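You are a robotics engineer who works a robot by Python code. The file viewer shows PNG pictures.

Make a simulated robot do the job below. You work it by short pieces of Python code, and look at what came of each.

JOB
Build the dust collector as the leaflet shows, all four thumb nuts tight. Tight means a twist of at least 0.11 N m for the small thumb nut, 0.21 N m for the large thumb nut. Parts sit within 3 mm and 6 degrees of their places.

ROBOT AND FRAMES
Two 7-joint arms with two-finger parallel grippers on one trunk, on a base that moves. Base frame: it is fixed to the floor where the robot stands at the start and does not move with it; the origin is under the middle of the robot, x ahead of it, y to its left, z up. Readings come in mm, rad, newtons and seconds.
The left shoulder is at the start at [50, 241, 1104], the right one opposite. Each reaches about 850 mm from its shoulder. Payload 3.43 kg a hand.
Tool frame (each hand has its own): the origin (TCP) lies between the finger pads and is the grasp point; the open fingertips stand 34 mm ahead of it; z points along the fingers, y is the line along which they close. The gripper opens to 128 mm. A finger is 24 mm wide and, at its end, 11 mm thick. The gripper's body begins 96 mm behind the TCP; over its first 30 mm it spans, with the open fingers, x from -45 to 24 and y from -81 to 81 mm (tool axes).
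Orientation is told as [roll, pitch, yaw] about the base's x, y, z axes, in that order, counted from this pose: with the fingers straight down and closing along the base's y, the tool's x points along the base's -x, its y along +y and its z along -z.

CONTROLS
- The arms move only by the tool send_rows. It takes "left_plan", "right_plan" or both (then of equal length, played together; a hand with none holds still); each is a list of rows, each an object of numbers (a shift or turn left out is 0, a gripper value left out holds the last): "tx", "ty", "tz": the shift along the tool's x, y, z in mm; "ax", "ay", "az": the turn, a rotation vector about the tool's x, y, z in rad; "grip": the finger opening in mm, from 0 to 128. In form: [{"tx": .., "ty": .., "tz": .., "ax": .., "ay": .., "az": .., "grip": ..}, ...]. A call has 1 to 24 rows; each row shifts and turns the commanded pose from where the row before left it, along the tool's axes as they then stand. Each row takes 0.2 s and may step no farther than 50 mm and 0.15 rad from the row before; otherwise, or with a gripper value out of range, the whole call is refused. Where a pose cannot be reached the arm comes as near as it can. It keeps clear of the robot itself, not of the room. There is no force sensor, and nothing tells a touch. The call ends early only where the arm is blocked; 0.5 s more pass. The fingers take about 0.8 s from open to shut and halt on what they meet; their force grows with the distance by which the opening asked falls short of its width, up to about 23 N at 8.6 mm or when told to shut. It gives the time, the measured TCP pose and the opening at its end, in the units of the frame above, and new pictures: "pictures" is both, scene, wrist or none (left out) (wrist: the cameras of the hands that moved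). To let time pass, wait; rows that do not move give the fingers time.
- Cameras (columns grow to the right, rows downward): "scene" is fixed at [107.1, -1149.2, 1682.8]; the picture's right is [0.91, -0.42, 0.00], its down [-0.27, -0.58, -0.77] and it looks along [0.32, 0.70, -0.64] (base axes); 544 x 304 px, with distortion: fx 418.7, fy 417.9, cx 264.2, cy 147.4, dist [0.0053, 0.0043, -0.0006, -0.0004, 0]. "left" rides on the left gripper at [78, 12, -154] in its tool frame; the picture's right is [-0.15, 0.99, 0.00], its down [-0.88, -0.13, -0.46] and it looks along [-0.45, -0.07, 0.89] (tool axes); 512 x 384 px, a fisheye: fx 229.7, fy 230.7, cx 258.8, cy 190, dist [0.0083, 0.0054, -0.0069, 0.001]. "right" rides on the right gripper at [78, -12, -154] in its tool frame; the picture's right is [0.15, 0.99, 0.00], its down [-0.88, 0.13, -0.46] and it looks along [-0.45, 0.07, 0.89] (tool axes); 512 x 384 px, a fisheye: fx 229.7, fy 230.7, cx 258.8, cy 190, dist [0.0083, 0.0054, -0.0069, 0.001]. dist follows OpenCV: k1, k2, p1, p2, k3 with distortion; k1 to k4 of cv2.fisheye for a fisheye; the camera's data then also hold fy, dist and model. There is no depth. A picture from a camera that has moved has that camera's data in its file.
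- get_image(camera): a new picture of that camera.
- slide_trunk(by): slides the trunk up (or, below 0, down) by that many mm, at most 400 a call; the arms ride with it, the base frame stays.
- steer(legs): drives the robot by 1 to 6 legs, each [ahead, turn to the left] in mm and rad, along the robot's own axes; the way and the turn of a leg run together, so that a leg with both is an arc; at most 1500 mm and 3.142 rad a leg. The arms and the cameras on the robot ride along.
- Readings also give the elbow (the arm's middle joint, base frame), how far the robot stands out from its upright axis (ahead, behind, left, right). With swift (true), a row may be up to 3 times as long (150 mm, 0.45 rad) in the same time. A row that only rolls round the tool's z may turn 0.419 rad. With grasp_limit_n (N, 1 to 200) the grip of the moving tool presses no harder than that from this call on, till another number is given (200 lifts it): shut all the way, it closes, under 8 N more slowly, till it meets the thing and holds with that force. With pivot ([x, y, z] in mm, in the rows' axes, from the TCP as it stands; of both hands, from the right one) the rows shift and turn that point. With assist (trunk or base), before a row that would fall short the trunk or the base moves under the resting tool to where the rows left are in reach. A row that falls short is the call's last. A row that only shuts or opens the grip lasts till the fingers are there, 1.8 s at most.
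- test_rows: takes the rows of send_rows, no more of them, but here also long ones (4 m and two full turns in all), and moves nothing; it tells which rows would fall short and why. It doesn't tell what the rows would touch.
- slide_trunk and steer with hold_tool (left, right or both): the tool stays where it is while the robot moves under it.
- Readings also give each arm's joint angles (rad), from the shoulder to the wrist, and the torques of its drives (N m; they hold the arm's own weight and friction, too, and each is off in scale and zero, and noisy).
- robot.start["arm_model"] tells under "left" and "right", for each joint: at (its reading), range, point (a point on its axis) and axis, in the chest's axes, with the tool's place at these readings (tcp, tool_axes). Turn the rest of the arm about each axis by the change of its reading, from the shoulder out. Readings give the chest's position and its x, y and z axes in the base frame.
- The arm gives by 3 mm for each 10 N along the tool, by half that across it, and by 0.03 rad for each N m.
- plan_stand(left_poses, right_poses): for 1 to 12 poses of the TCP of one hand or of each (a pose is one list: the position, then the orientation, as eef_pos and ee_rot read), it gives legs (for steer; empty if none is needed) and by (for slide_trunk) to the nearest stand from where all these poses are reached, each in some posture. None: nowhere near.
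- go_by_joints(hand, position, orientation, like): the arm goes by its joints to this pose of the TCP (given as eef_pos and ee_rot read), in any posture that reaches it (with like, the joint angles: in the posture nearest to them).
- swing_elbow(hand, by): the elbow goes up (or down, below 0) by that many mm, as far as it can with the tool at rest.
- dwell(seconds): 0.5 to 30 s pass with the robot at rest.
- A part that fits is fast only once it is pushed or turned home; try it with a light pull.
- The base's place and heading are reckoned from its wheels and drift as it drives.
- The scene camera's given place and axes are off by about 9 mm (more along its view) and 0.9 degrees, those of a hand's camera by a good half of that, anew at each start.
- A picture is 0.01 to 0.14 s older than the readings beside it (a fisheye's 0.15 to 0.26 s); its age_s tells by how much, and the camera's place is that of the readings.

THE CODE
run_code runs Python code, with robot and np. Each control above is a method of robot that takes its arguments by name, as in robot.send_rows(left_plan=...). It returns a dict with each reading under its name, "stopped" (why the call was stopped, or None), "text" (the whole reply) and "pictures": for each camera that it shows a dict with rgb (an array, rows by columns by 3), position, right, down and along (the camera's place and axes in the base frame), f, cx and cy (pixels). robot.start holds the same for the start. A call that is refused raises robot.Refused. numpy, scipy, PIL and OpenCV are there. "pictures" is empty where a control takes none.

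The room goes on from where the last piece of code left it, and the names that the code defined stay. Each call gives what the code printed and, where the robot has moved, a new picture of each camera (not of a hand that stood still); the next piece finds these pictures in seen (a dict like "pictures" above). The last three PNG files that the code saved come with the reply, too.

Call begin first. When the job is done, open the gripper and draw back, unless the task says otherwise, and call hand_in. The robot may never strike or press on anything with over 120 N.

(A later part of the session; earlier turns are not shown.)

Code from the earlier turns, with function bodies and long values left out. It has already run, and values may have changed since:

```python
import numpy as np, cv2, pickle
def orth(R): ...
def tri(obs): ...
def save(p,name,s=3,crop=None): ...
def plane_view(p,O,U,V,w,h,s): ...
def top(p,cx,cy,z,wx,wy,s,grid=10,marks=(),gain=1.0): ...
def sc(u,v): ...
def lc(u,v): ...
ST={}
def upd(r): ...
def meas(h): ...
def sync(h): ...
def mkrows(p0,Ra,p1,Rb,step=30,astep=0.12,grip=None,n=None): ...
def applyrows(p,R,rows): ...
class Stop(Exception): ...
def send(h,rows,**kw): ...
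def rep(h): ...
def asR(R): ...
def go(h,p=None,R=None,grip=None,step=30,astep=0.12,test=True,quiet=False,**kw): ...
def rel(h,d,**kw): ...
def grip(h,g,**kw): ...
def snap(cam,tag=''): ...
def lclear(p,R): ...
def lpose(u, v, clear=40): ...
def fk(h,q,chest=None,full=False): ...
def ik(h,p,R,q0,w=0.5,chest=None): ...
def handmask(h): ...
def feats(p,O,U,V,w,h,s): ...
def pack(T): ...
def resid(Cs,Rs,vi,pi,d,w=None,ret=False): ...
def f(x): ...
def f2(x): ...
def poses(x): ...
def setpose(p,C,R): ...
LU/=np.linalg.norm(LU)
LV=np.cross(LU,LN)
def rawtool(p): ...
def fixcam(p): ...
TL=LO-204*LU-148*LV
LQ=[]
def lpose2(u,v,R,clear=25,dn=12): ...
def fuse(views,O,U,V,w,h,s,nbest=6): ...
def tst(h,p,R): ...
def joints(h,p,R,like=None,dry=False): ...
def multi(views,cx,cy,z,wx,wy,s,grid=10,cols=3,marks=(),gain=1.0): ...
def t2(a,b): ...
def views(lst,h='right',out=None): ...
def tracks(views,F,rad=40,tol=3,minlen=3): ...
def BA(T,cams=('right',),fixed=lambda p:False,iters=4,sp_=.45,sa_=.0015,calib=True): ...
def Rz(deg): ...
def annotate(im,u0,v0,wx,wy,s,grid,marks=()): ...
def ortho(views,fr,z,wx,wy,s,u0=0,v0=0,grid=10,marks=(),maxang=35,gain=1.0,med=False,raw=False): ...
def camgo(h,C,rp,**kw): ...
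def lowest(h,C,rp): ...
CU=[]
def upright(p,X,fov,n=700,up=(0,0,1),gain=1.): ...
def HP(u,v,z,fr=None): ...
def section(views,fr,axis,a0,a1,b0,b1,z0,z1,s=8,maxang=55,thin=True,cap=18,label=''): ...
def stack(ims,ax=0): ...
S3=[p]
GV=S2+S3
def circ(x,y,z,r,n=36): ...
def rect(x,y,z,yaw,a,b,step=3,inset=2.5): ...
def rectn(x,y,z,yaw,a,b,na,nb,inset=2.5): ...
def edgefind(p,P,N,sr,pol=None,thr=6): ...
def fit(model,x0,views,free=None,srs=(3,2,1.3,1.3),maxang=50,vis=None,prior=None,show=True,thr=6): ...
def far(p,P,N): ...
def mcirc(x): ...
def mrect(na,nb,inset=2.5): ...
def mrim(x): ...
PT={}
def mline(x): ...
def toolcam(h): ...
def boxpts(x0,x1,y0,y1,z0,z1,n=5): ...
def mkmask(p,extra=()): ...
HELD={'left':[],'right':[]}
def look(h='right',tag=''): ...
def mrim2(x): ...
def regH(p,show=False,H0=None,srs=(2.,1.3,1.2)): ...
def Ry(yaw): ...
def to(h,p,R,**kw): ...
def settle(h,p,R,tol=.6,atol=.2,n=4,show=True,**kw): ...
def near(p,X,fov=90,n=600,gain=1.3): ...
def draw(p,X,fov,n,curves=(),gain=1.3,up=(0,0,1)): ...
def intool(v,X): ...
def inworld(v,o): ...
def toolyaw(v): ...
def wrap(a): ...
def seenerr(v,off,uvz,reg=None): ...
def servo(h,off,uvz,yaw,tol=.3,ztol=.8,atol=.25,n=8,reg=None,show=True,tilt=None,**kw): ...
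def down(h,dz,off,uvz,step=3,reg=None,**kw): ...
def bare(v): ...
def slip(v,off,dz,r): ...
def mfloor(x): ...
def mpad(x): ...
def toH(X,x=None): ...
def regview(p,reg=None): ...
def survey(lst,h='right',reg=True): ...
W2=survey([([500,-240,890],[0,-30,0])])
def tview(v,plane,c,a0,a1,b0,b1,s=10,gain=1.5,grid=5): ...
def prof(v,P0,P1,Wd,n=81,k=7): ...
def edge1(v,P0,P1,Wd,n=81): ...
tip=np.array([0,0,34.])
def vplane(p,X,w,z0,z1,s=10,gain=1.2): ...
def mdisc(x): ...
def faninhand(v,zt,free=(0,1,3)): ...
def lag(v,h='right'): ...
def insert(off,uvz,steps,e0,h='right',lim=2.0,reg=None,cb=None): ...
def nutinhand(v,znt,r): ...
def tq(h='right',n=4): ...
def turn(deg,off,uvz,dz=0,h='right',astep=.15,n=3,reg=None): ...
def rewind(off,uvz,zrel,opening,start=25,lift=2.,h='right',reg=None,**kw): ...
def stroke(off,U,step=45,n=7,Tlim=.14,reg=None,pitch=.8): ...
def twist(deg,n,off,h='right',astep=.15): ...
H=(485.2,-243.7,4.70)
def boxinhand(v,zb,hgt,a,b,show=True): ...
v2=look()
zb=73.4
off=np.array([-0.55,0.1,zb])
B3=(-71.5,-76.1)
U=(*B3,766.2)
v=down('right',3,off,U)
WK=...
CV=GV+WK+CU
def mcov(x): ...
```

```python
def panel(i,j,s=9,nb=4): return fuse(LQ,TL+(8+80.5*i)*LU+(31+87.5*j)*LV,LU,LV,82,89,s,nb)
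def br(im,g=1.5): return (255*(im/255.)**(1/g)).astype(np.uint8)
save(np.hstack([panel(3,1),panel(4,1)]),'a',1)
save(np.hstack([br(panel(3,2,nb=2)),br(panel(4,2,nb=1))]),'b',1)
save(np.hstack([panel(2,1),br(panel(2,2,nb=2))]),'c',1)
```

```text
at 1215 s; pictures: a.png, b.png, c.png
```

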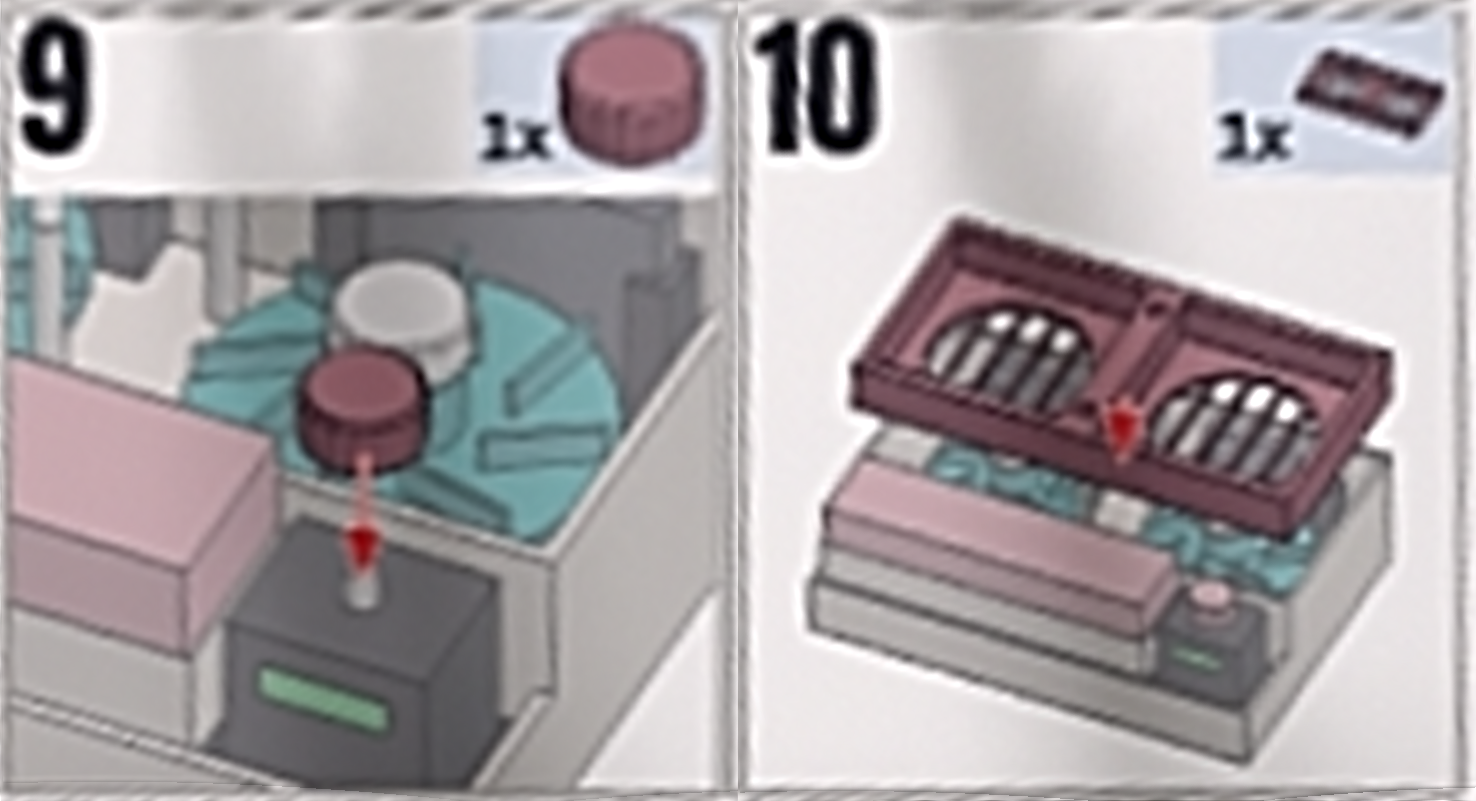

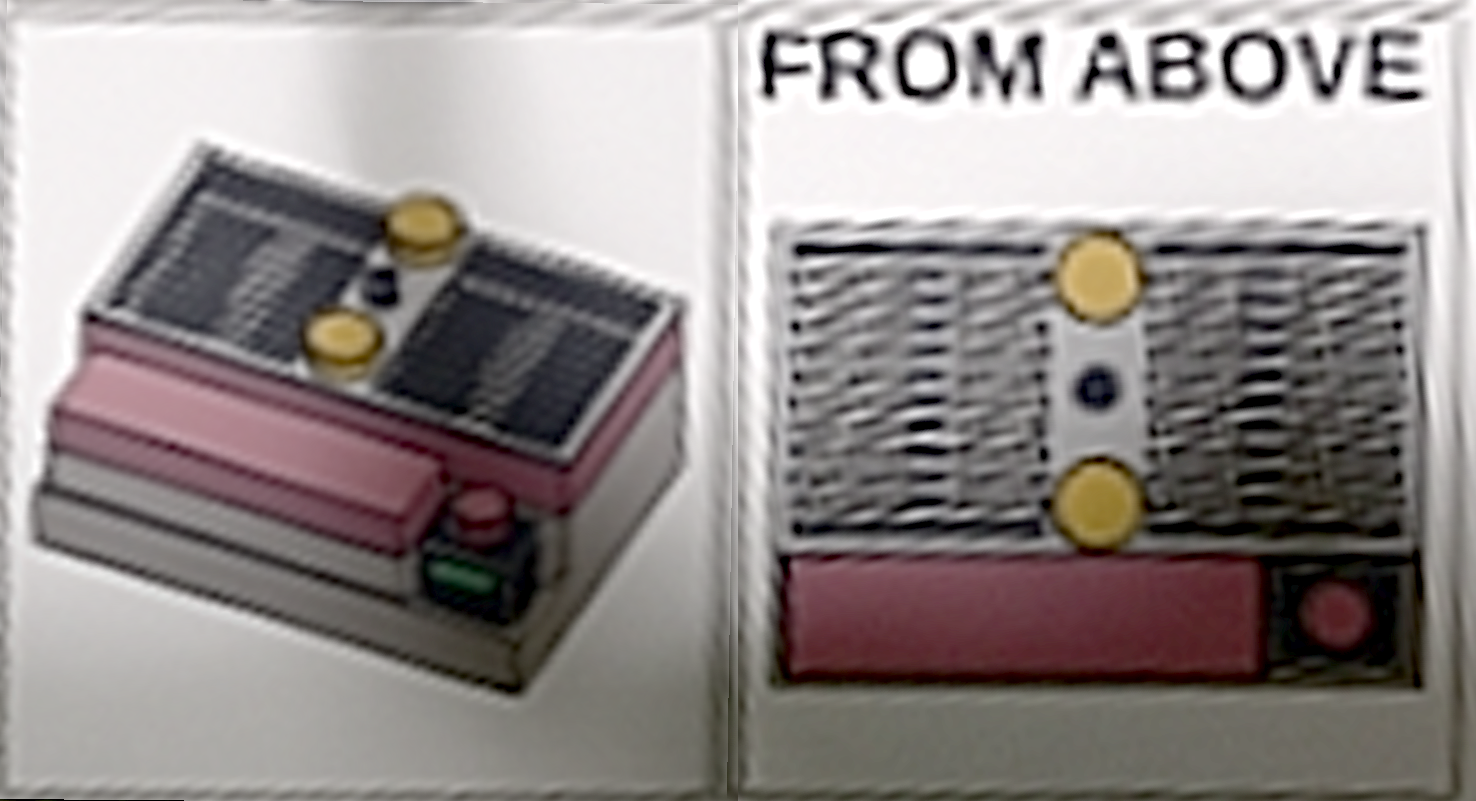

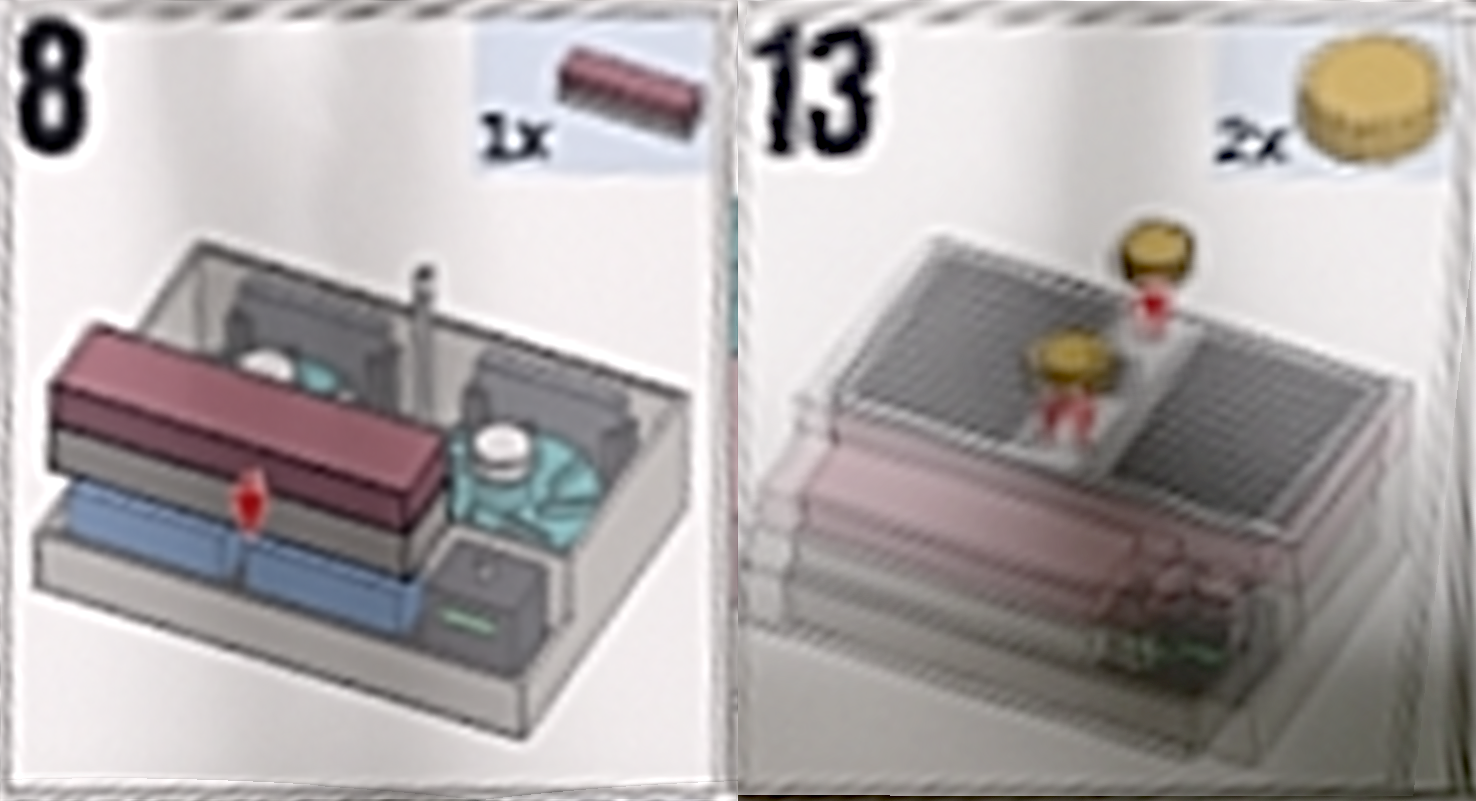

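```python
def nearv(p,P,N): return ((p['position']-P)*N).sum(1)/np.linalg.norm(P-p['position'],axis=1)>0.08
def notbehindH(p,P,N):
    t=(819-P[:,2])/(p['position'][2]-P[:,2]); Q=P+(p['position']-P)*t[:,None]; q=(Q-[H[0],H[1],0])@Rz(H[2]); q0=(P-[H[0],H[1],0])@Rz(H[2])
    return ~((q[:,0]<55)&(np.abs(q[:,1])<106))
cb=fit(lambda x:rectn(*x,8,30,3),[583.5,-213.2,760,1.35,38,150],CV,free=[0,1,3,4,5],srs=(2.5,2,1.3,1.3),vis=lambda p,P,N:nearv(p,P,N)&notbehindH(p,P,N),maxang=60)
cm_=fit(lambda x:rectn(*x,6,30,7),[583.5,-213.2,781,1.35,38,150],CV,srs=(2.5,2,1.3,1.3),vis=lambda p,P,N:nearv(p,P,N)&notbehindH(p,P,N),maxang=60)
vs_=[p for p in CV if p['position'][1]>-110 and p['position'][0]>540][:3]+[p for p in CV if p['position'][1]<-370 and p['position'][0]>540][:3]+[W2[-1]]
print([p['id'] for p in vs_])
ims=[draw(p,[583.5,-213+(60 if p['position'][1]>-200 else -60),780],(80,80),460,[rectn(*cb,12,40,0)[0],rectn(*cb[:2],782,*cb[3:],12,40,0)[0]],gain=1.2) for p in vs_[:6]]
save(stack([stack(ims[:3],1),stack(ims[3:],1)]),'a',1)
```

```text
fit [ 583.32 -212.78  760.      1.58   37.59  151.41] views 43 pts 906 med 0.28
fit [ 583.3  -213.07  784.35    1.67   38.29  151.61] views 45 pts 996 med 0.31
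[54, 65, 84, 47, 60, 77, 191]
at 1215 s; pictures: a.png
```

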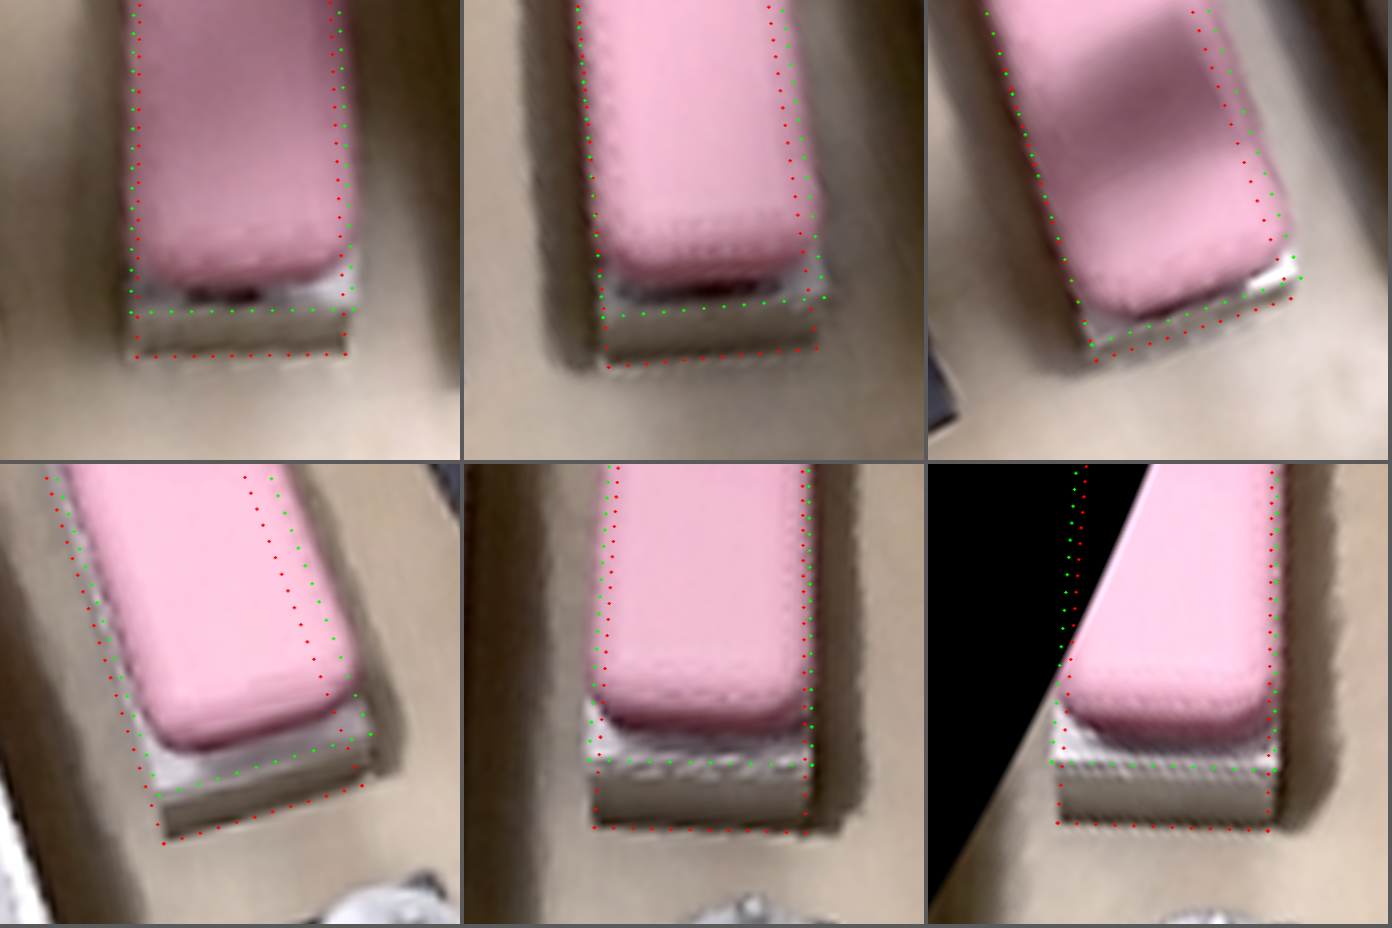

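```python
cv=[583.3,-212.9]; R=Ry(1.62-90)
to('right',[*cv,900],R,grip=54)
v=settle('right',[*cv,860],R,tol=1,n=3)
v=settle('right',[*cv,822.5],R,step=10,tol=.7,atol=.25,n=5); v1=v
xh=regH(v,True); zb=v['t'][2]-(xh[2]-818.7)-760; print(zb)
save(stack([tview(v,'z',zb-23,-32,32,-90,90,6,1.2),tview(v,'z',zb-34,-32,32,-90,90,6,1.2)],1),'a',1)
```

```text
settle 2 err [-0.76  0.47  1.27] [-0.22  0.44 -0.11] bias [ 0.35 -3.24  3.91] [ 0.04 -0.21 -0.12]
settle 4 err [0.5  0.68 0.03] [-0.21  0.32 -0.11] bias [ 0.4  -4.32  4.86] [-0.02 -0.22 -0.18]
fit [ 485.61 -244.73  818.39    4.76    0.  ] views 1 pts 138 med 0.11
62.836526222512816
at 1227 s; pictures: scene, right, a.png
```

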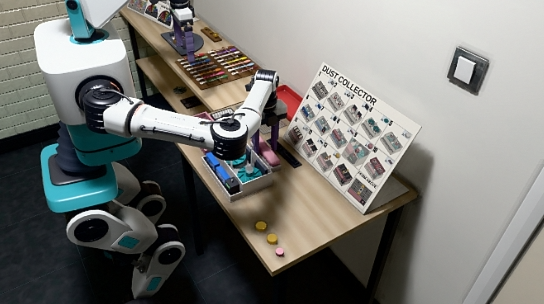

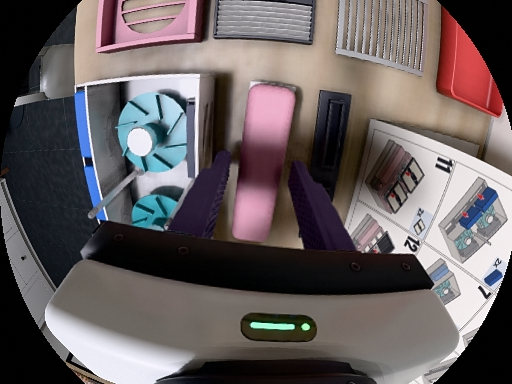

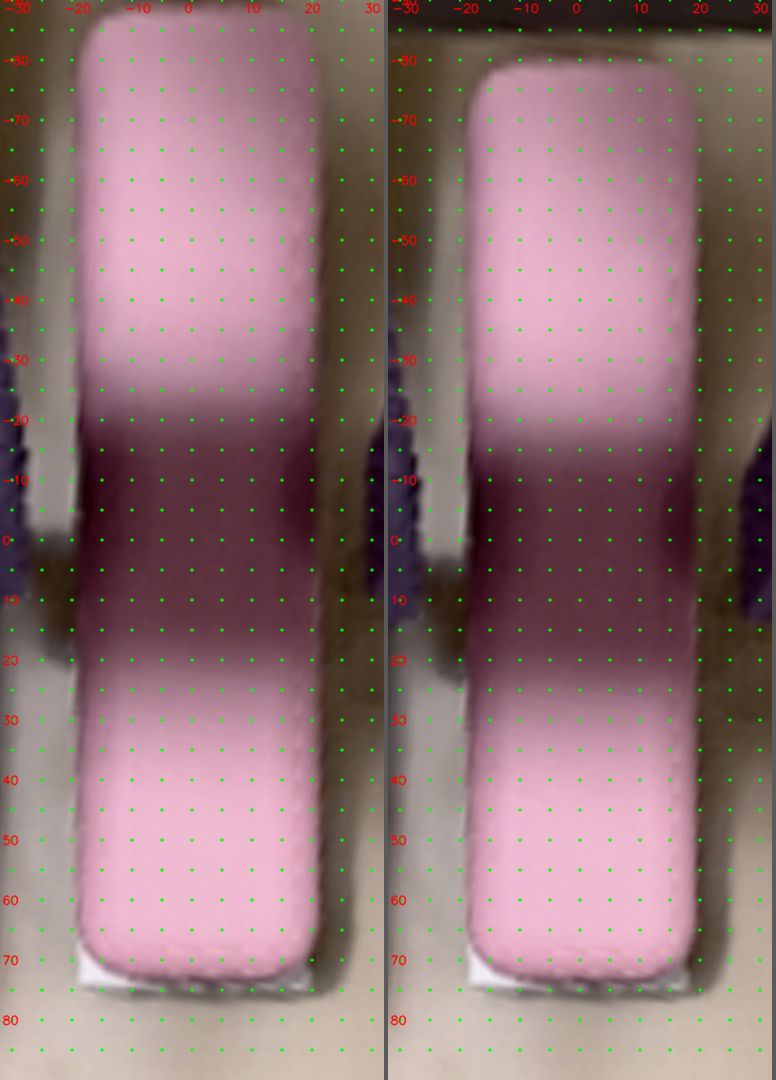

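```python
def covinhand(v):
    ne=[edge1(v,[71,y,zb-23],[79,y,zb-23],[0,1,0])[0] for y in(-17,17.5)]
    fe=edge1(v,[-84,0,zb-34],[-75,0,zb-34],[0,4,0])[0]
    sd=[[round(edge1(v,[x,s*15,zb-32],[x,s*23,zb-32],[5,0,0])[1],2) for s in(-1,1)] for x in(35,58)]
    print('near end',np.round(ne,2),'far',round(fe,2),'sides',sd,'open',ST['right_opening'])
covinhand(v1)
grip('right',0); v2=look(); covinhand(v2)
rel('right',[0,0,15],step=4,quiet=True); rel('right',[0,0,85],step=15,quiet=True); v=look(); covinhand(v)
to('right',[590,-400,925],Ry(H[2]-90),step=20); v3=look(); covinhand(v3)
save(stack([tview(q,'z',zb-23,-32,32,-90,90,6,1.2) for q in (v2,v,v3)],1),'a',1)
```

```text
near end [74.08 74.94] far -79.53 sides [[np.float64(-19.06), np.float64(19.53)], [np.float64(-17.78), np.float64(19.46)]] open 53.4
near end [74.25 74.94] far -79.38 sides [[np.float64(-18.96), np.float64(19.64)], [np.float64(-17.71), np.float64(19.55)]] open 37.0
near end [74.18 74.91] far -83.59 sides [[np.float64(-22.53), np.float64(19.81)], [np.float64(-17.8), np.float64(19.67)]] open 37.0
near end [74.49 72.13] far -82.43 sides [[np.float64(-17.53), np.float64(19.49)], [np.float64(-17.73), np.float64(19.6)]] open 37.0
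at 1235 s; pictures: scene, right, a.png
```

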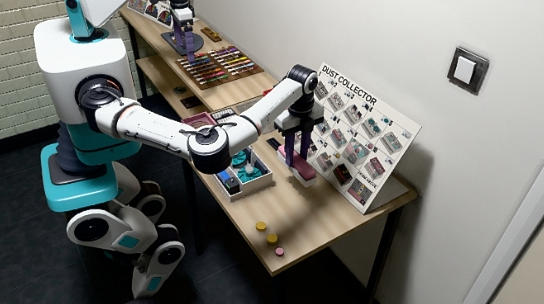

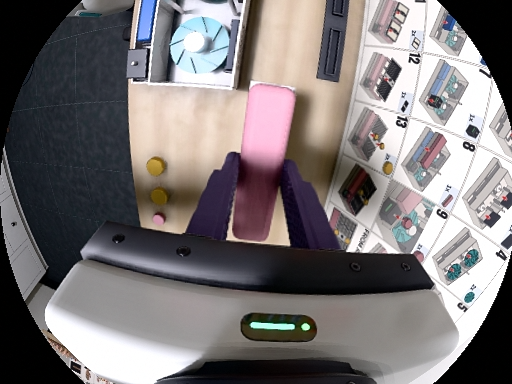

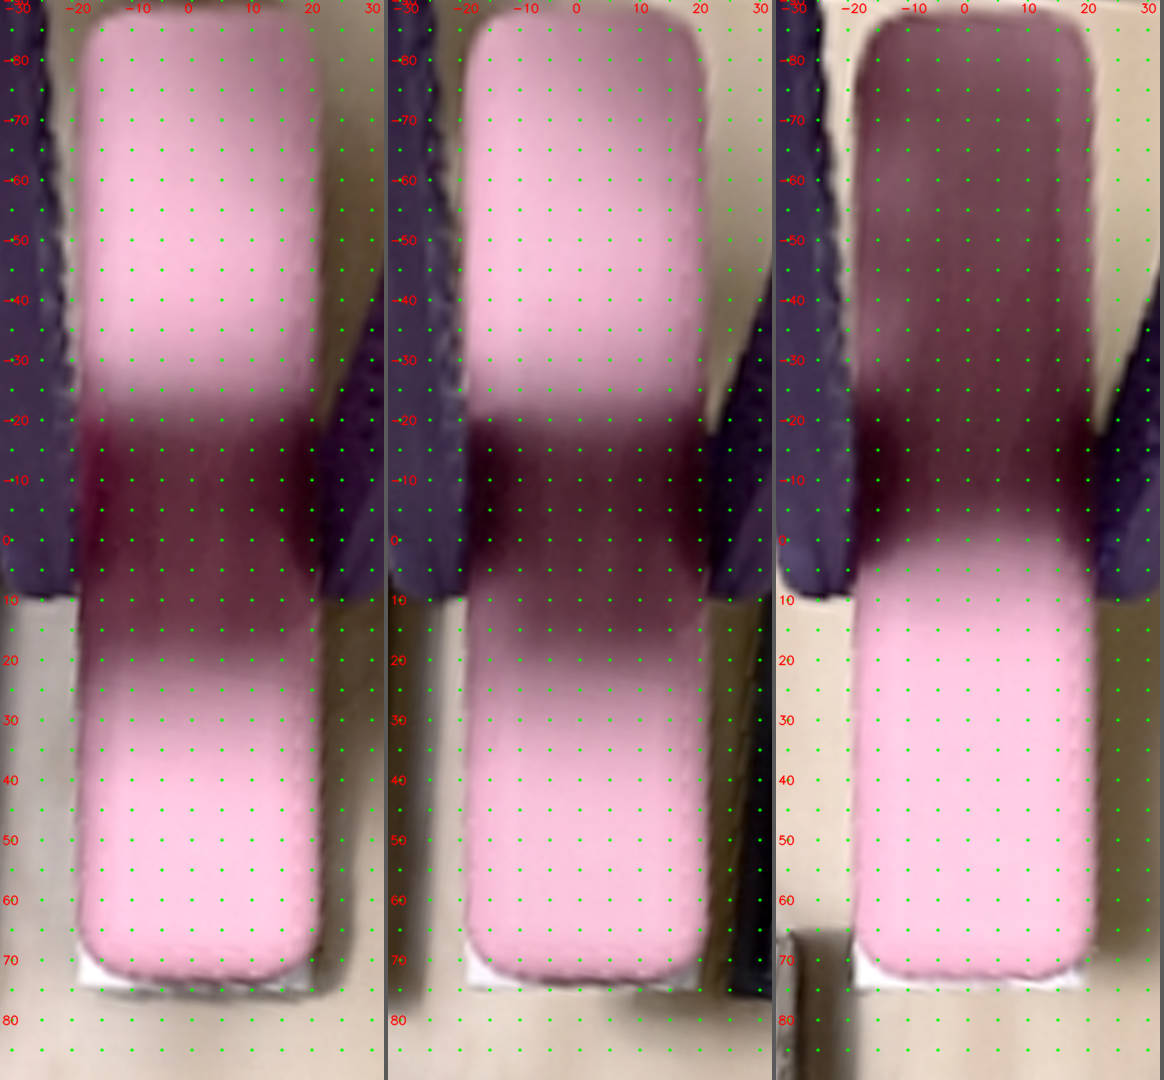

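```python
off=np.array([-1.3,0.3,zb]); HELD['right']=[boxpts(-79,77,-21,21,zb-45,zb+2)]
C1=(-71.7,23.9)
to('right',HP(-74,-100,864)+[0,0,zb],Ry(H[2]-90),step=20); to('right',HP(-74,24,864)+[0,0,zb],Ry(H[2]-90),step=20); print(ST['right_joint angles'])
v=servo('right',off,(-73.7,23.9,826),-90,tol=.8,n=4,step=15)
v=servo('right',off,(-73.5,23.9,811),-90,step=6,tol=1,n=2)
v=servo('right',off,(*C1,808),-90,step=6,tol=.35,atol=.2,show=2)
U=(*C1,789)
v=insert(off,U,(2,2,2,2,3,3,2),seenerr(v,off,U)[0][2],lim=1.8)
save(tview(v,'z',zb-23,-45,45,-90,100,6,1.2),'a',1)
```

```text
[1.593, 1.058, -1.361, 2.311, -1.401, 1.73, -0.384]
servo 1 err [-0.2  -0.38 -0.32] [ 0.02 -0.1  -0.09] H [ 0.53 -0.47  0.06  0.  ] bias [ 0.19 -2.85  4.86]
servo 1 err [ 0.92 -0.5  -1.  ] [-0.01 -0.11 -0.04] H [ 0.41  0.23 -0.04 -0.06] bias [-0.35 -2.93  5.51]
   [ 0.19 -0.15 -0.81] [-0.01 -0.07 -0.03]
   [ 0.25 -0.23 -0.75] [-0.01 -0.07 -0.05]
servo 1 err [ 0.25 -0.23 -0.75] [-0.01 -0.07 -0.05] H [ 0.1   0.38 -0.   -0.08] bias [-0.2  -3.05  4.86]
down 2.0: part-target [ 0.21 -0.2  16.36] lag [-0.97  0.37 -0.52] H [-1.12  0.5   0.12 -0.08] open 37.0
down 2.0: part-target [ 0.48 -0.25 13.86] lag [ 0.03 -0.24 -1.06] H [-0.36 -0.1   0.08 -0.1 ] open 37.0
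down 2.0: part-target [ 0.24 -0.27 12.42] lag [ 0.45 -0.15 -0.53] H [0.33 0.1  0.05 0.  ] open 37.0
down 2.0: part-target [ 0.34 -0.29 10.6 ] lag [-0.2  -0.03 -0.38] H [-0.5   0.15  0.02 -0.12] open 37.0
down 3.0: part-target [ 0.66 -0.15  7.06] lag [ 0.33  0.28 -0.97] H [-0.23  0.39 -0.04 -0.06] open 37.0
down 3.0: part-target [ 0.07 -0.14  5.24] lag [0.75 0.05 0.39] H [0.79 0.28 0.16 0.06] open 37.0
down 2.0: part-target [ 0.85 -0.13  1.89] lag [ 0.19  0.33 -0.94] H [-0.52  0.45  0.17 -0.  ] open 37.0
at 1253 s; pictures: scene, right, a.png
```

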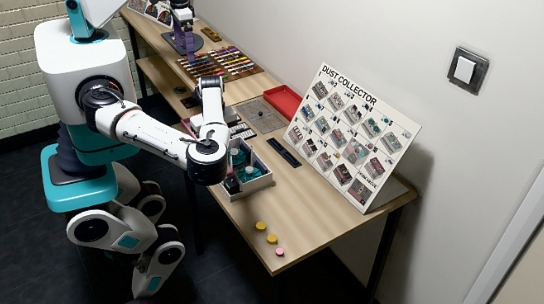

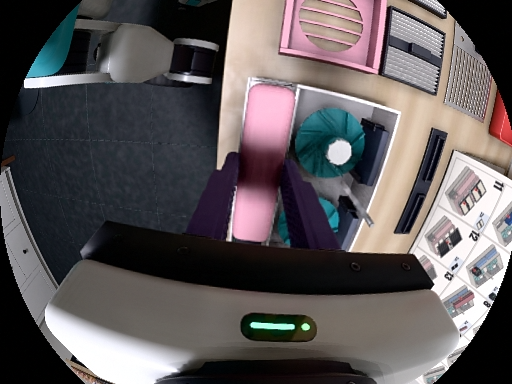

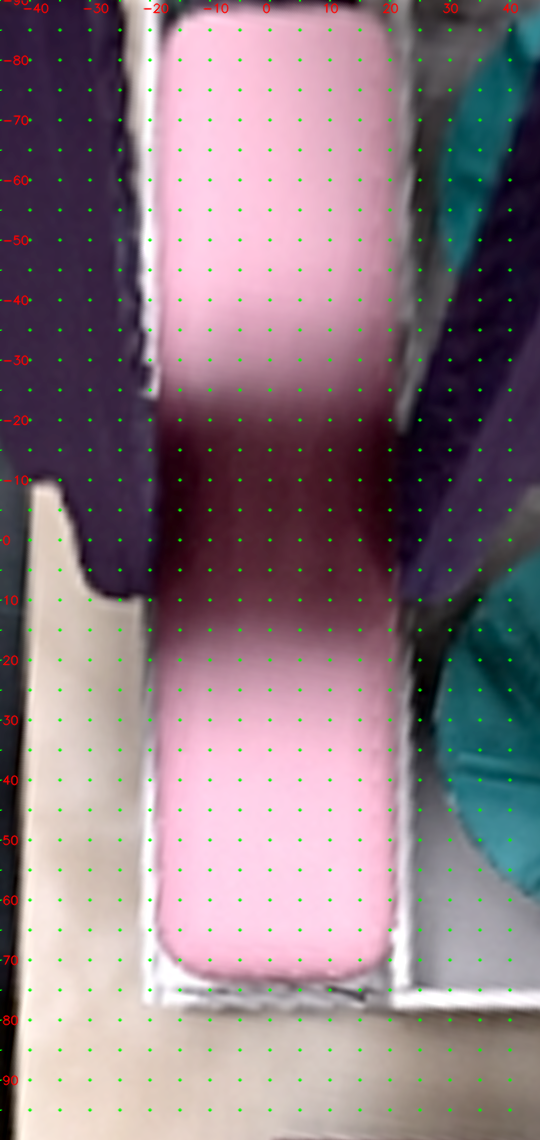

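```python
v=down('right',1,off,U)
grip('right',45); HELD['right']=[]; v=look(); a=tview(v,'z',zb-23,-45,45,-90,100,6,1.2)
rel('right',[0,0,26],step=8,quiet=True); grip('right',0)
def press(u,v_,z0,yaw=-90,lim=5,maxd=30,reg=None,steps=None):
    v=servo('right',tip,(u,v_,z0),yaw,tol=.9,n=3,show=False,reg=reg); z=seenerr(v,tip,(u,v_,0),reg)[0][2]; out=[]; zc=z
    for i in range(int(maxd/2)):
        rel('right',[0,0,-2],step=3,test=False,quiet=True); v=look(); zc-=2; z=seenerr(v,tip,(u,v_,0),reg)[0][2]; out.append((round(z,1),round(z-zc,1)))
        if z-zc>lim: break
    print('press',u,v_,[(float(a),float(b)) for a,b in out])
    rel('right',[0,0,z0-zc+3],step=6,quiet=True); return z
press(-71.5,24,839)
save(a,'a',1)
```

```text
down 1.0: part-target [ 0.11 -0.89  2.03] lag [-0.1  -1.06  0.09] H [-0.13 -0.23  0.06 -0.06] open 37.0
press -71.5 24 [(837.3, -0.1), (834.5, -0.9), (833.7, 0.3), (831.5, 0.1), (829.9, 0.4), (829.5, 2.1), (829.3, 3.9), (829.2, 5.8)]
at 1268 s; pictures: scene, right, a.png
```

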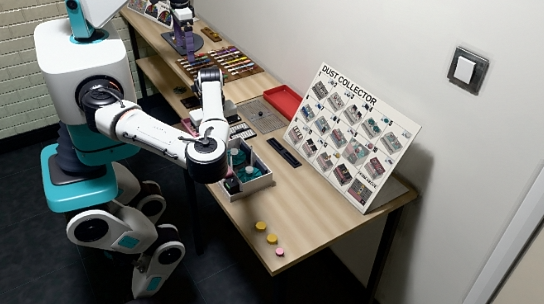

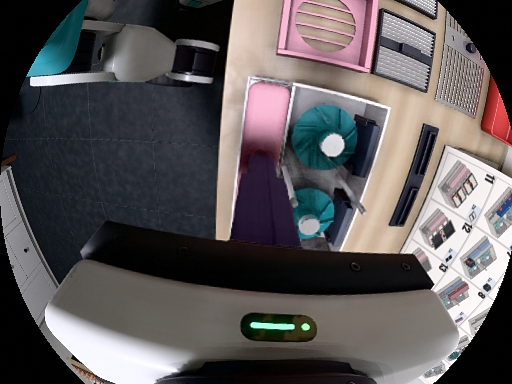

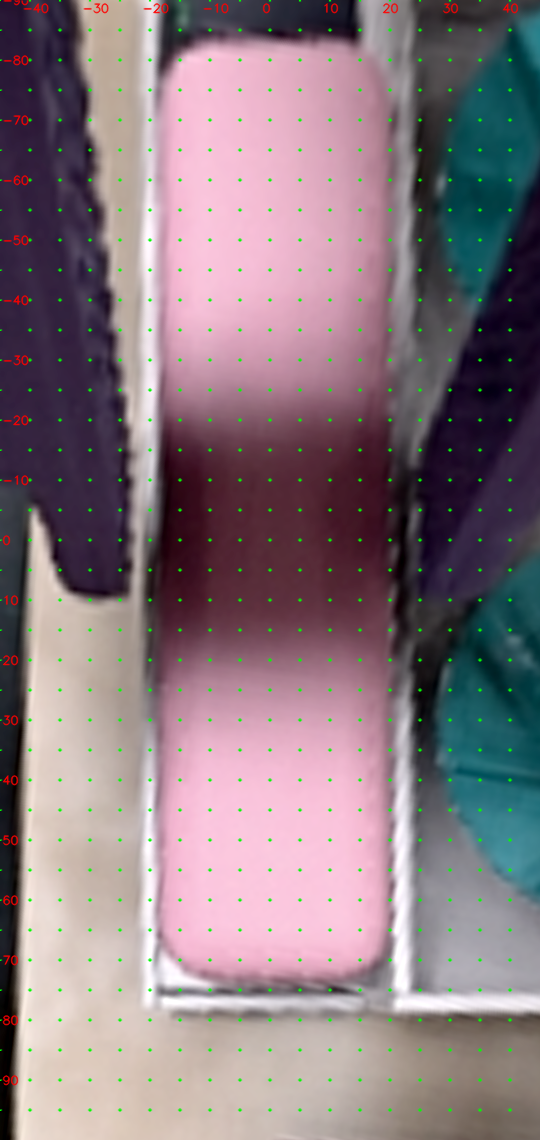

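```python
press(-71.5,78,837,lim=4.5); press(-71.5,-30,837,lim=4.5)
rel('right',[0,0,35],quiet=True); grip('right',100)
W=survey([([420,-330,900],[0,0,-85]),([420,-400,900],[0,0,-85]),([470,-400,900],[0,0,-85]),([370,-400,900],[0,0,-85]),([400,-330,900],[0,0,-175]),([430,-330,900],[0,0,-265]),([460,-320,900],[0,0,-175]),([470,-320,900],[0,0,0])])
c=fit(mrect(8,10),[*HP(*B3,815.7),H[2],29.4,37.2],W,srs=(2,1.3,1.3)); print(toH(c),c[3]-H[2])
sh=fit(mcirc,[*HP(*B3,824.3),2.1],W,srs=(2,1.3,1.3),maxang=40); print(toH(sh))
save(stack([stack([ortho(W,H,z,44,50,9,*B3,maxang=35,gain=1.4,grid=5) for z in (816,821,824.5)],1),draw(W[-1],HP(-80,0,805),(230,110),1380,gain=1.2)]),'a',1)
```

```text
press -71.5 78 [(835.2, -0.3), (833.4, -0.2), (831.7, 0.1), (830.4, 0.8), (830.2, 2.6), (830.0, 4.5), (829.6, 6.1)]
press -71.5 -30 [(834.9, -0.2), (833.0, -0.1), (830.9, -0.1), (829.4, 0.3), (829.5, 2.4), (829.5, 4.5), (829.3, 6.3)]
mean housing shift [-0.08  0.1  -0.2  -0.01]
fit [ 420.21 -326.24  816.47    5.61   28.76   36.63] views 8 pts 288 med 0.43
[-71.54 -76.94 816.47] 0.9105063735237291
fit [ 419.99 -325.34  825.12    1.9 ] views 8 pts 288 med 0.15
[-71.68 -76.03 825.12]
at 1312 s; pictures: scene, right, a.png
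```

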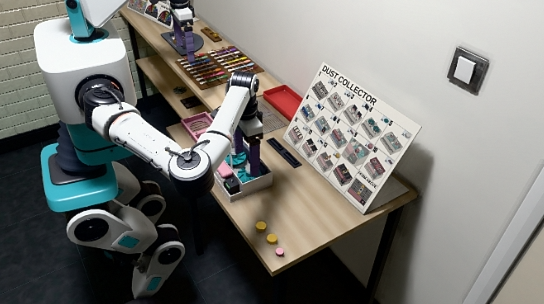

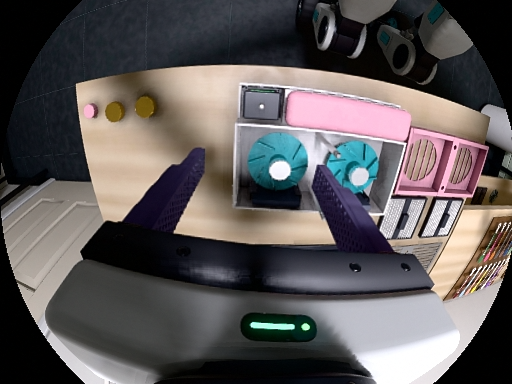

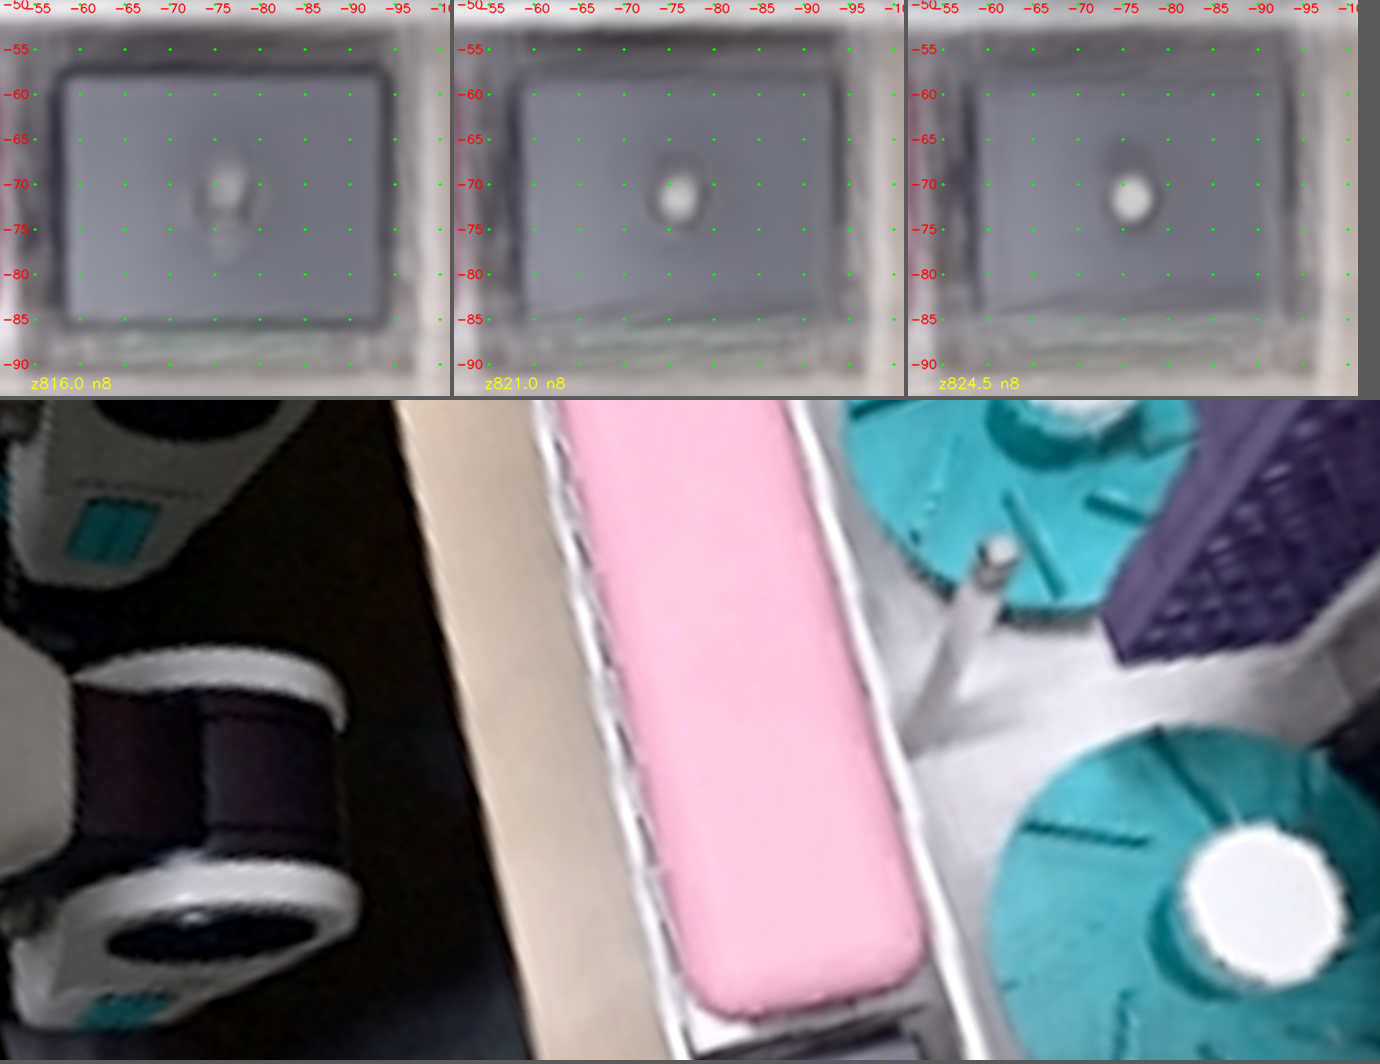

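```python
m=PT['knob']; R=Ry(-85)
to('right',[m[0],m[1],890],R,grip=36)
v=settle('right',[m[0],m[1],835],R,tol=1,n=2)
c=fit(mcirc,m,[v],free=[0,1,3]); assert np.hypot(*(c-m)[:2])<2.5
v=settle('right',[m[0],m[1],798],R,step=10,tol=.7,atol=.25,n=5)
c=fit(mcirc,m,[v],free=[0,1,3]); print(intool(v,c[:3])); v1=v
znt=v['t'][2]-772.2
save(tview(v,'z',znt,-25,25,-22,25,12,1.3),'a',1)
```

```text
settle 1 err [0.5  0.41 0.72] [-0.26 -0.12  0.19] bias [-0.99 -3.23  4.73] [ 0.02 -0.07 -0.08]
fit [ 448.25 -578.6   772.22   10.79] views 1 pts 36 med 0.2
settle 4 err [-0.05  0.04  0.06] [ 0.15 -0.22  0.06] bias [-1.74 -3.32  5.23] [-0.13  0.04 -0.  ]
fit [ 448.39 -578.29  772.22   10.82] views 1 pts 36 med 0.13
[-0.51 -0.06 25.83]
at 1324 s; pictures: scene, right, a.png
```

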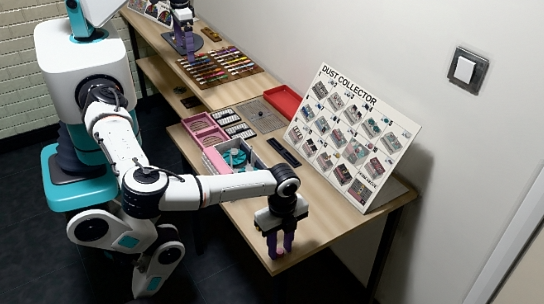

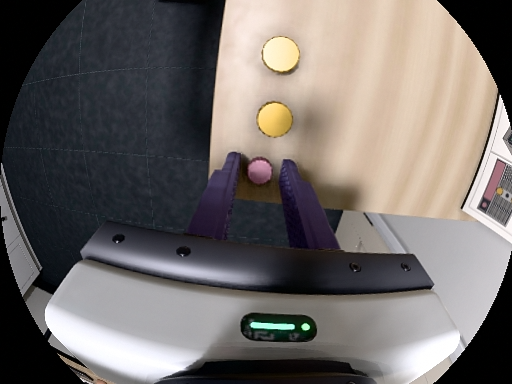

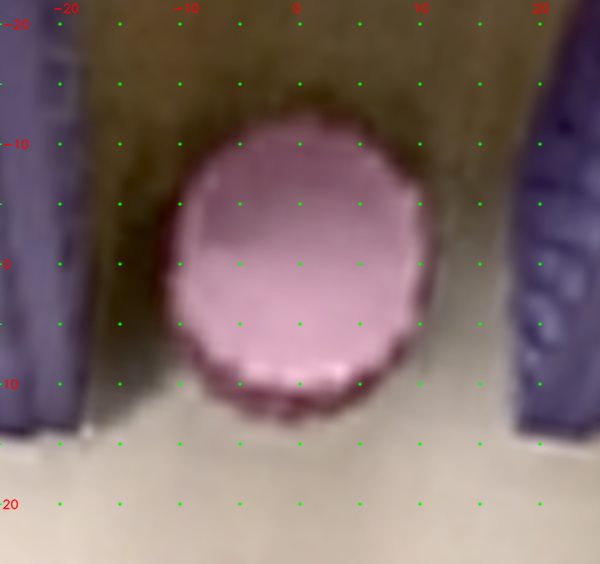

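```python
grip('right',0); v2=look(); print(ST['right_opening']); nutinhand(v2,znt,10.8)
rel('right',[0,0,15],step=5,quiet=True); rel('right',[0,0,80],quiet=True); v3=look(); o=nutinhand(v3,znt,10.8)
off=np.array([-0.4,0.2,znt+12.2]); HELD['right']=[np.vstack([circ(0,0,z,13)[0] for z in(24,39)])]
K=(-71.65,-76.05); U=(*K,816.4)
to('right',HP(*K,858)+[0,0,off[2]],Ry(H[2]-90))
v=servo('right',off,(*K,840),-90,tol=.7,n=4); v4=v; nutinhand(v,znt,10.8)
v=servo('right',off,(*K,828),-90,step=6,tol=.3,show=2)
v=insert(off,U,(2,1.5,1.5,1.5,1.5,1.5,1.5,1.5),seenerr(v,off,U)[0][2],lim=1.8)
save(np.hstack([tview(q,'z',znt,-22,22,-20,30,10,1.3) for q in (v3,v4,v)]),'a',1)
```

```text
20.8
nut [-0.8   0.04 25.86] 11.14
nut [-0.48 -0.04 25.86] 10.85
servo 3 err [ 0.32  0.29 -0.04] [ 0.36  0.27 -0.04] H [ 0.04 -0.58 -0.53  0.  ] bias [-0.52 -2.59  5.7 ]
nut [ 0.93 -0.09 25.87] 12.32
   [-0.08 -0.41 -0.55] [ 0.21 -0.24 -0.03]
   [ 0.03 -0.23 -0.24] [-0.15  0.5  -0.04]
   [-0.04 -0.43 -0.56] [ 0.17 -0.3  -0.01]
   [ 0.34  0.59 -0.11] [ 0.12 -0.33 -0.04]
   [ 0.31  0.54 -0.02] [-0.31 -0.03 -0.01]
   [-0.05 -0.15 -0.13] [0.12 0.15 0.  ]
servo 5 err [-0.05 -0.15 -0.13] [0.12 0.15 0.  ] H [-0.43 -0.3  -0.86  0.02] bias [-0.32 -2.74  4.98]
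down 2.0: part-target [-0.39 -0.93 10.1 ] lag [-0.45 -0.25  0.83] H [-0.12  0.69  0.33 -0.03] open 20.8
down 1.5: part-target [-0.11 -0.11  8.33] lag [ 1.68 -0.54  0.34] H [ 1.66 -0.32  0.11  0.05] open 20.8
down 1.5: part-target [ 0.02 -0.19  6.75] lag [ 0.18 -0.45  0.71] H [ 0.07 -0.17  0.56  0.  ] open 20.8
down 1.5: part-target [-0.04 -0.1   4.74] lag [ 0.47  0.59 -0.28] H [0.39 0.81 0.08 0.03] open 20.8
down 1.5: part-target [-0.56  0.32  3.92] lag [-0.14  0.25  0.93] H [ 0.46 -0.07  0.61 -0.03] open 20.8
down 1.5: part-target [-0.57  0.19  1.73] lag [-0.12 -0.25 -0.5 ] H [ 0.44 -0.39 -0.13  0.  ] open 20.8
down 1.5: part-target [-0.53  0.24  0.71] lag [-0.24  0.18  0.51] H [0.21 0.01 0.39 0.02] open 20.8
down 1.5: part-target [-0.09  0.39  0.72] lag [-0.31  0.08  1.48] H [-0.19 -0.23 -0.14  0.03] open 20.8
at 1349 s; pictures: scene, right, a.png
```

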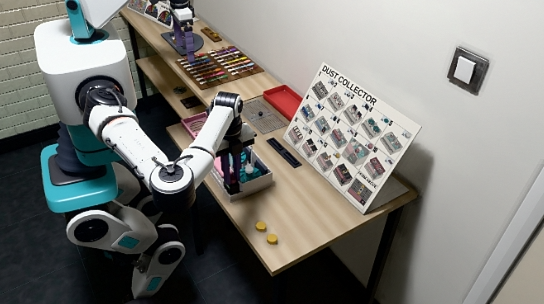

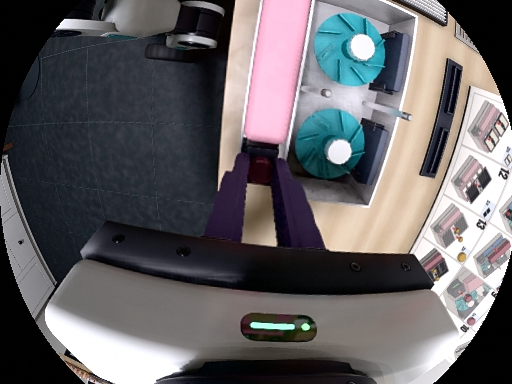

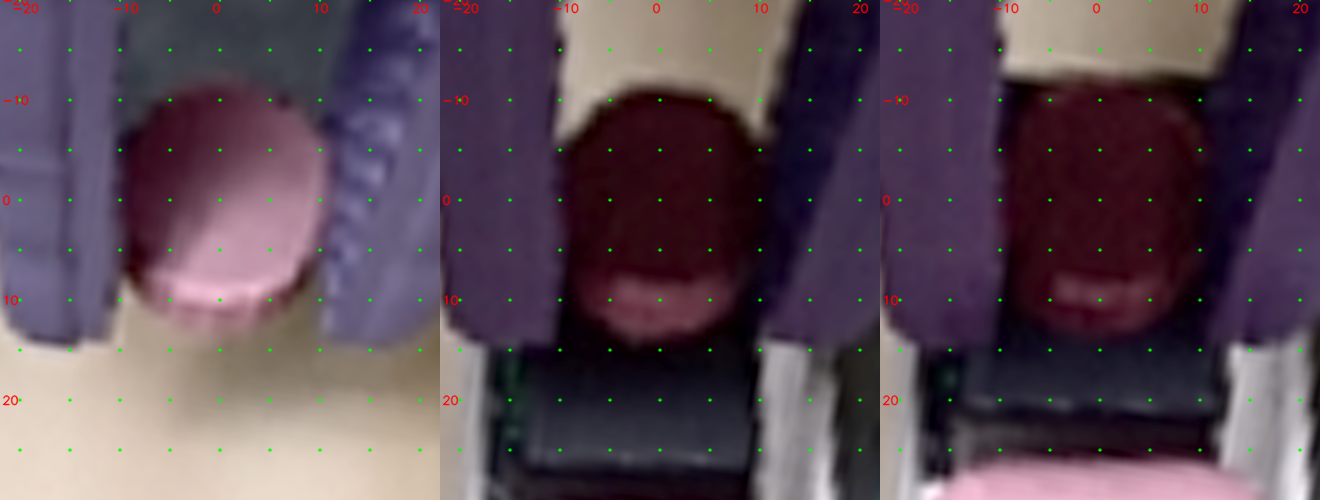

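```python
for dz in (1.5,1.5,1.5,-5.5,-1.3,2.5): v=down('right',dz,off,U)
```

```text
down 1.5: part-target [-0.02  0.29  0.71] lag [-0.33 -0.02  2.96] H [-0.22 -0.21 -0.15 -0.01] open 20.8
down 1.5: part-target [0.03 0.27 0.68] lag [-0.32 -0.03  4.46] H [-0.24 -0.22 -0.12 -0.03] open 20.8
down 1.5: part-target [-0.05  0.31  0.64] lag [-0.31  0.02  5.85] H [-0.22 -0.16 -0.18  0.04] open 20.8
down -5.5: part-target [-0.02  0.27  0.58] lag [ 0.85 -0.08  0.34] H [ 0.89 -0.2  -0.15  0.01] open 20.8
down -1.3: part-target [0.01 0.28 0.77] lag [ 0.69 -0.11 -0.94] H [ 0.66 -0.26 -0.32 -0.02] open 20.8
down 2.5: part-target [-0.    0.22  0.73] lag [ 0.73 -0.12  1.57] H [ 0.76 -0.22 -0.26 -0.02] open 20.8
at 1355 s; pictures: scene
```

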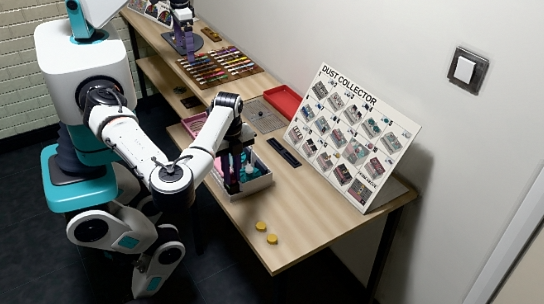

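```python
rel('right',[0,0,1.3],quiet=True,test=False); grip('right',30); HELD['right']=[]
rel('right',[0,0,18],step=8,quiet=True); rel('right',[0,0,35],quiet=True); grip('right',110)
WS=survey([([430,-380,900],[0,0,-85]),([485,-310,900],[0,0,-85]),([540,-330,900],[0,0,-85]),([485,-240,900],[0,0,-85]),([420,-240,900],[0,0,-175]),([470,-240,900],[0,0,-175]),([540,-240,900],[0,0,0])])
WF=survey([([520,-50,880],[0,0,0]),([620,0,880],[0,0,0]),([670,-60,880],[0,0,-85]),([560,-90,880],[0,0,-85]),([560,0,880],[0,0,-85]),([445,-90,880],[0,0,-85]),([445,-10,880],[0,0,-85]),([390,-10,880],[0,0,-175]),([490,-10,880],[0,0,-175]),([600,0,880],[0,0,-175])],reg=False)
c=fit(mcirc,[*HP(*K,829.3),10.8],WS); print('knob',toH(c))
for u_ in(-36,36):
    c=fit(mcirc,[*HP(u_,0,852),2.],WS,srs=(2,1.3,1.3),maxang=45); print(toH(c))
save(stack([stack([ortho(WS+S3,H,z,20,20,11,u_,0,maxang=30,grid=5) for z in (844,847,850,852,854,856)],1) for u_ in(-36,36)]+[stack([vplane(p,HP(u_,0,800),30,815,865) for p in (W2[-1],CU[1]) for u_ in (-36,36)],1)]),'a',1)
save(ortho(WF,(560,0,6),770,380,260,3.6,maxang=45,med=True),'b',1)
```

```text
mean housing shift [-0.28 -0.13  0.14 -0.02]
fit [ 420.14 -325.14  829.88   10.91] views 7 pts 183 med 0.2
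knob [-71.51 -75.84 829.88]
fit [ 449.48 -246.62  857.07    2.15] views 7 pts 252 med 0.24
[-35.84   0.02 857.07]
fit [ 521.08 -240.76  857.41    1.97] views 7 pts 248 med 0.2
[ 36.    -0.01 857.41]
at 1397 s; pictures: scene, right, a.png, b.png
```

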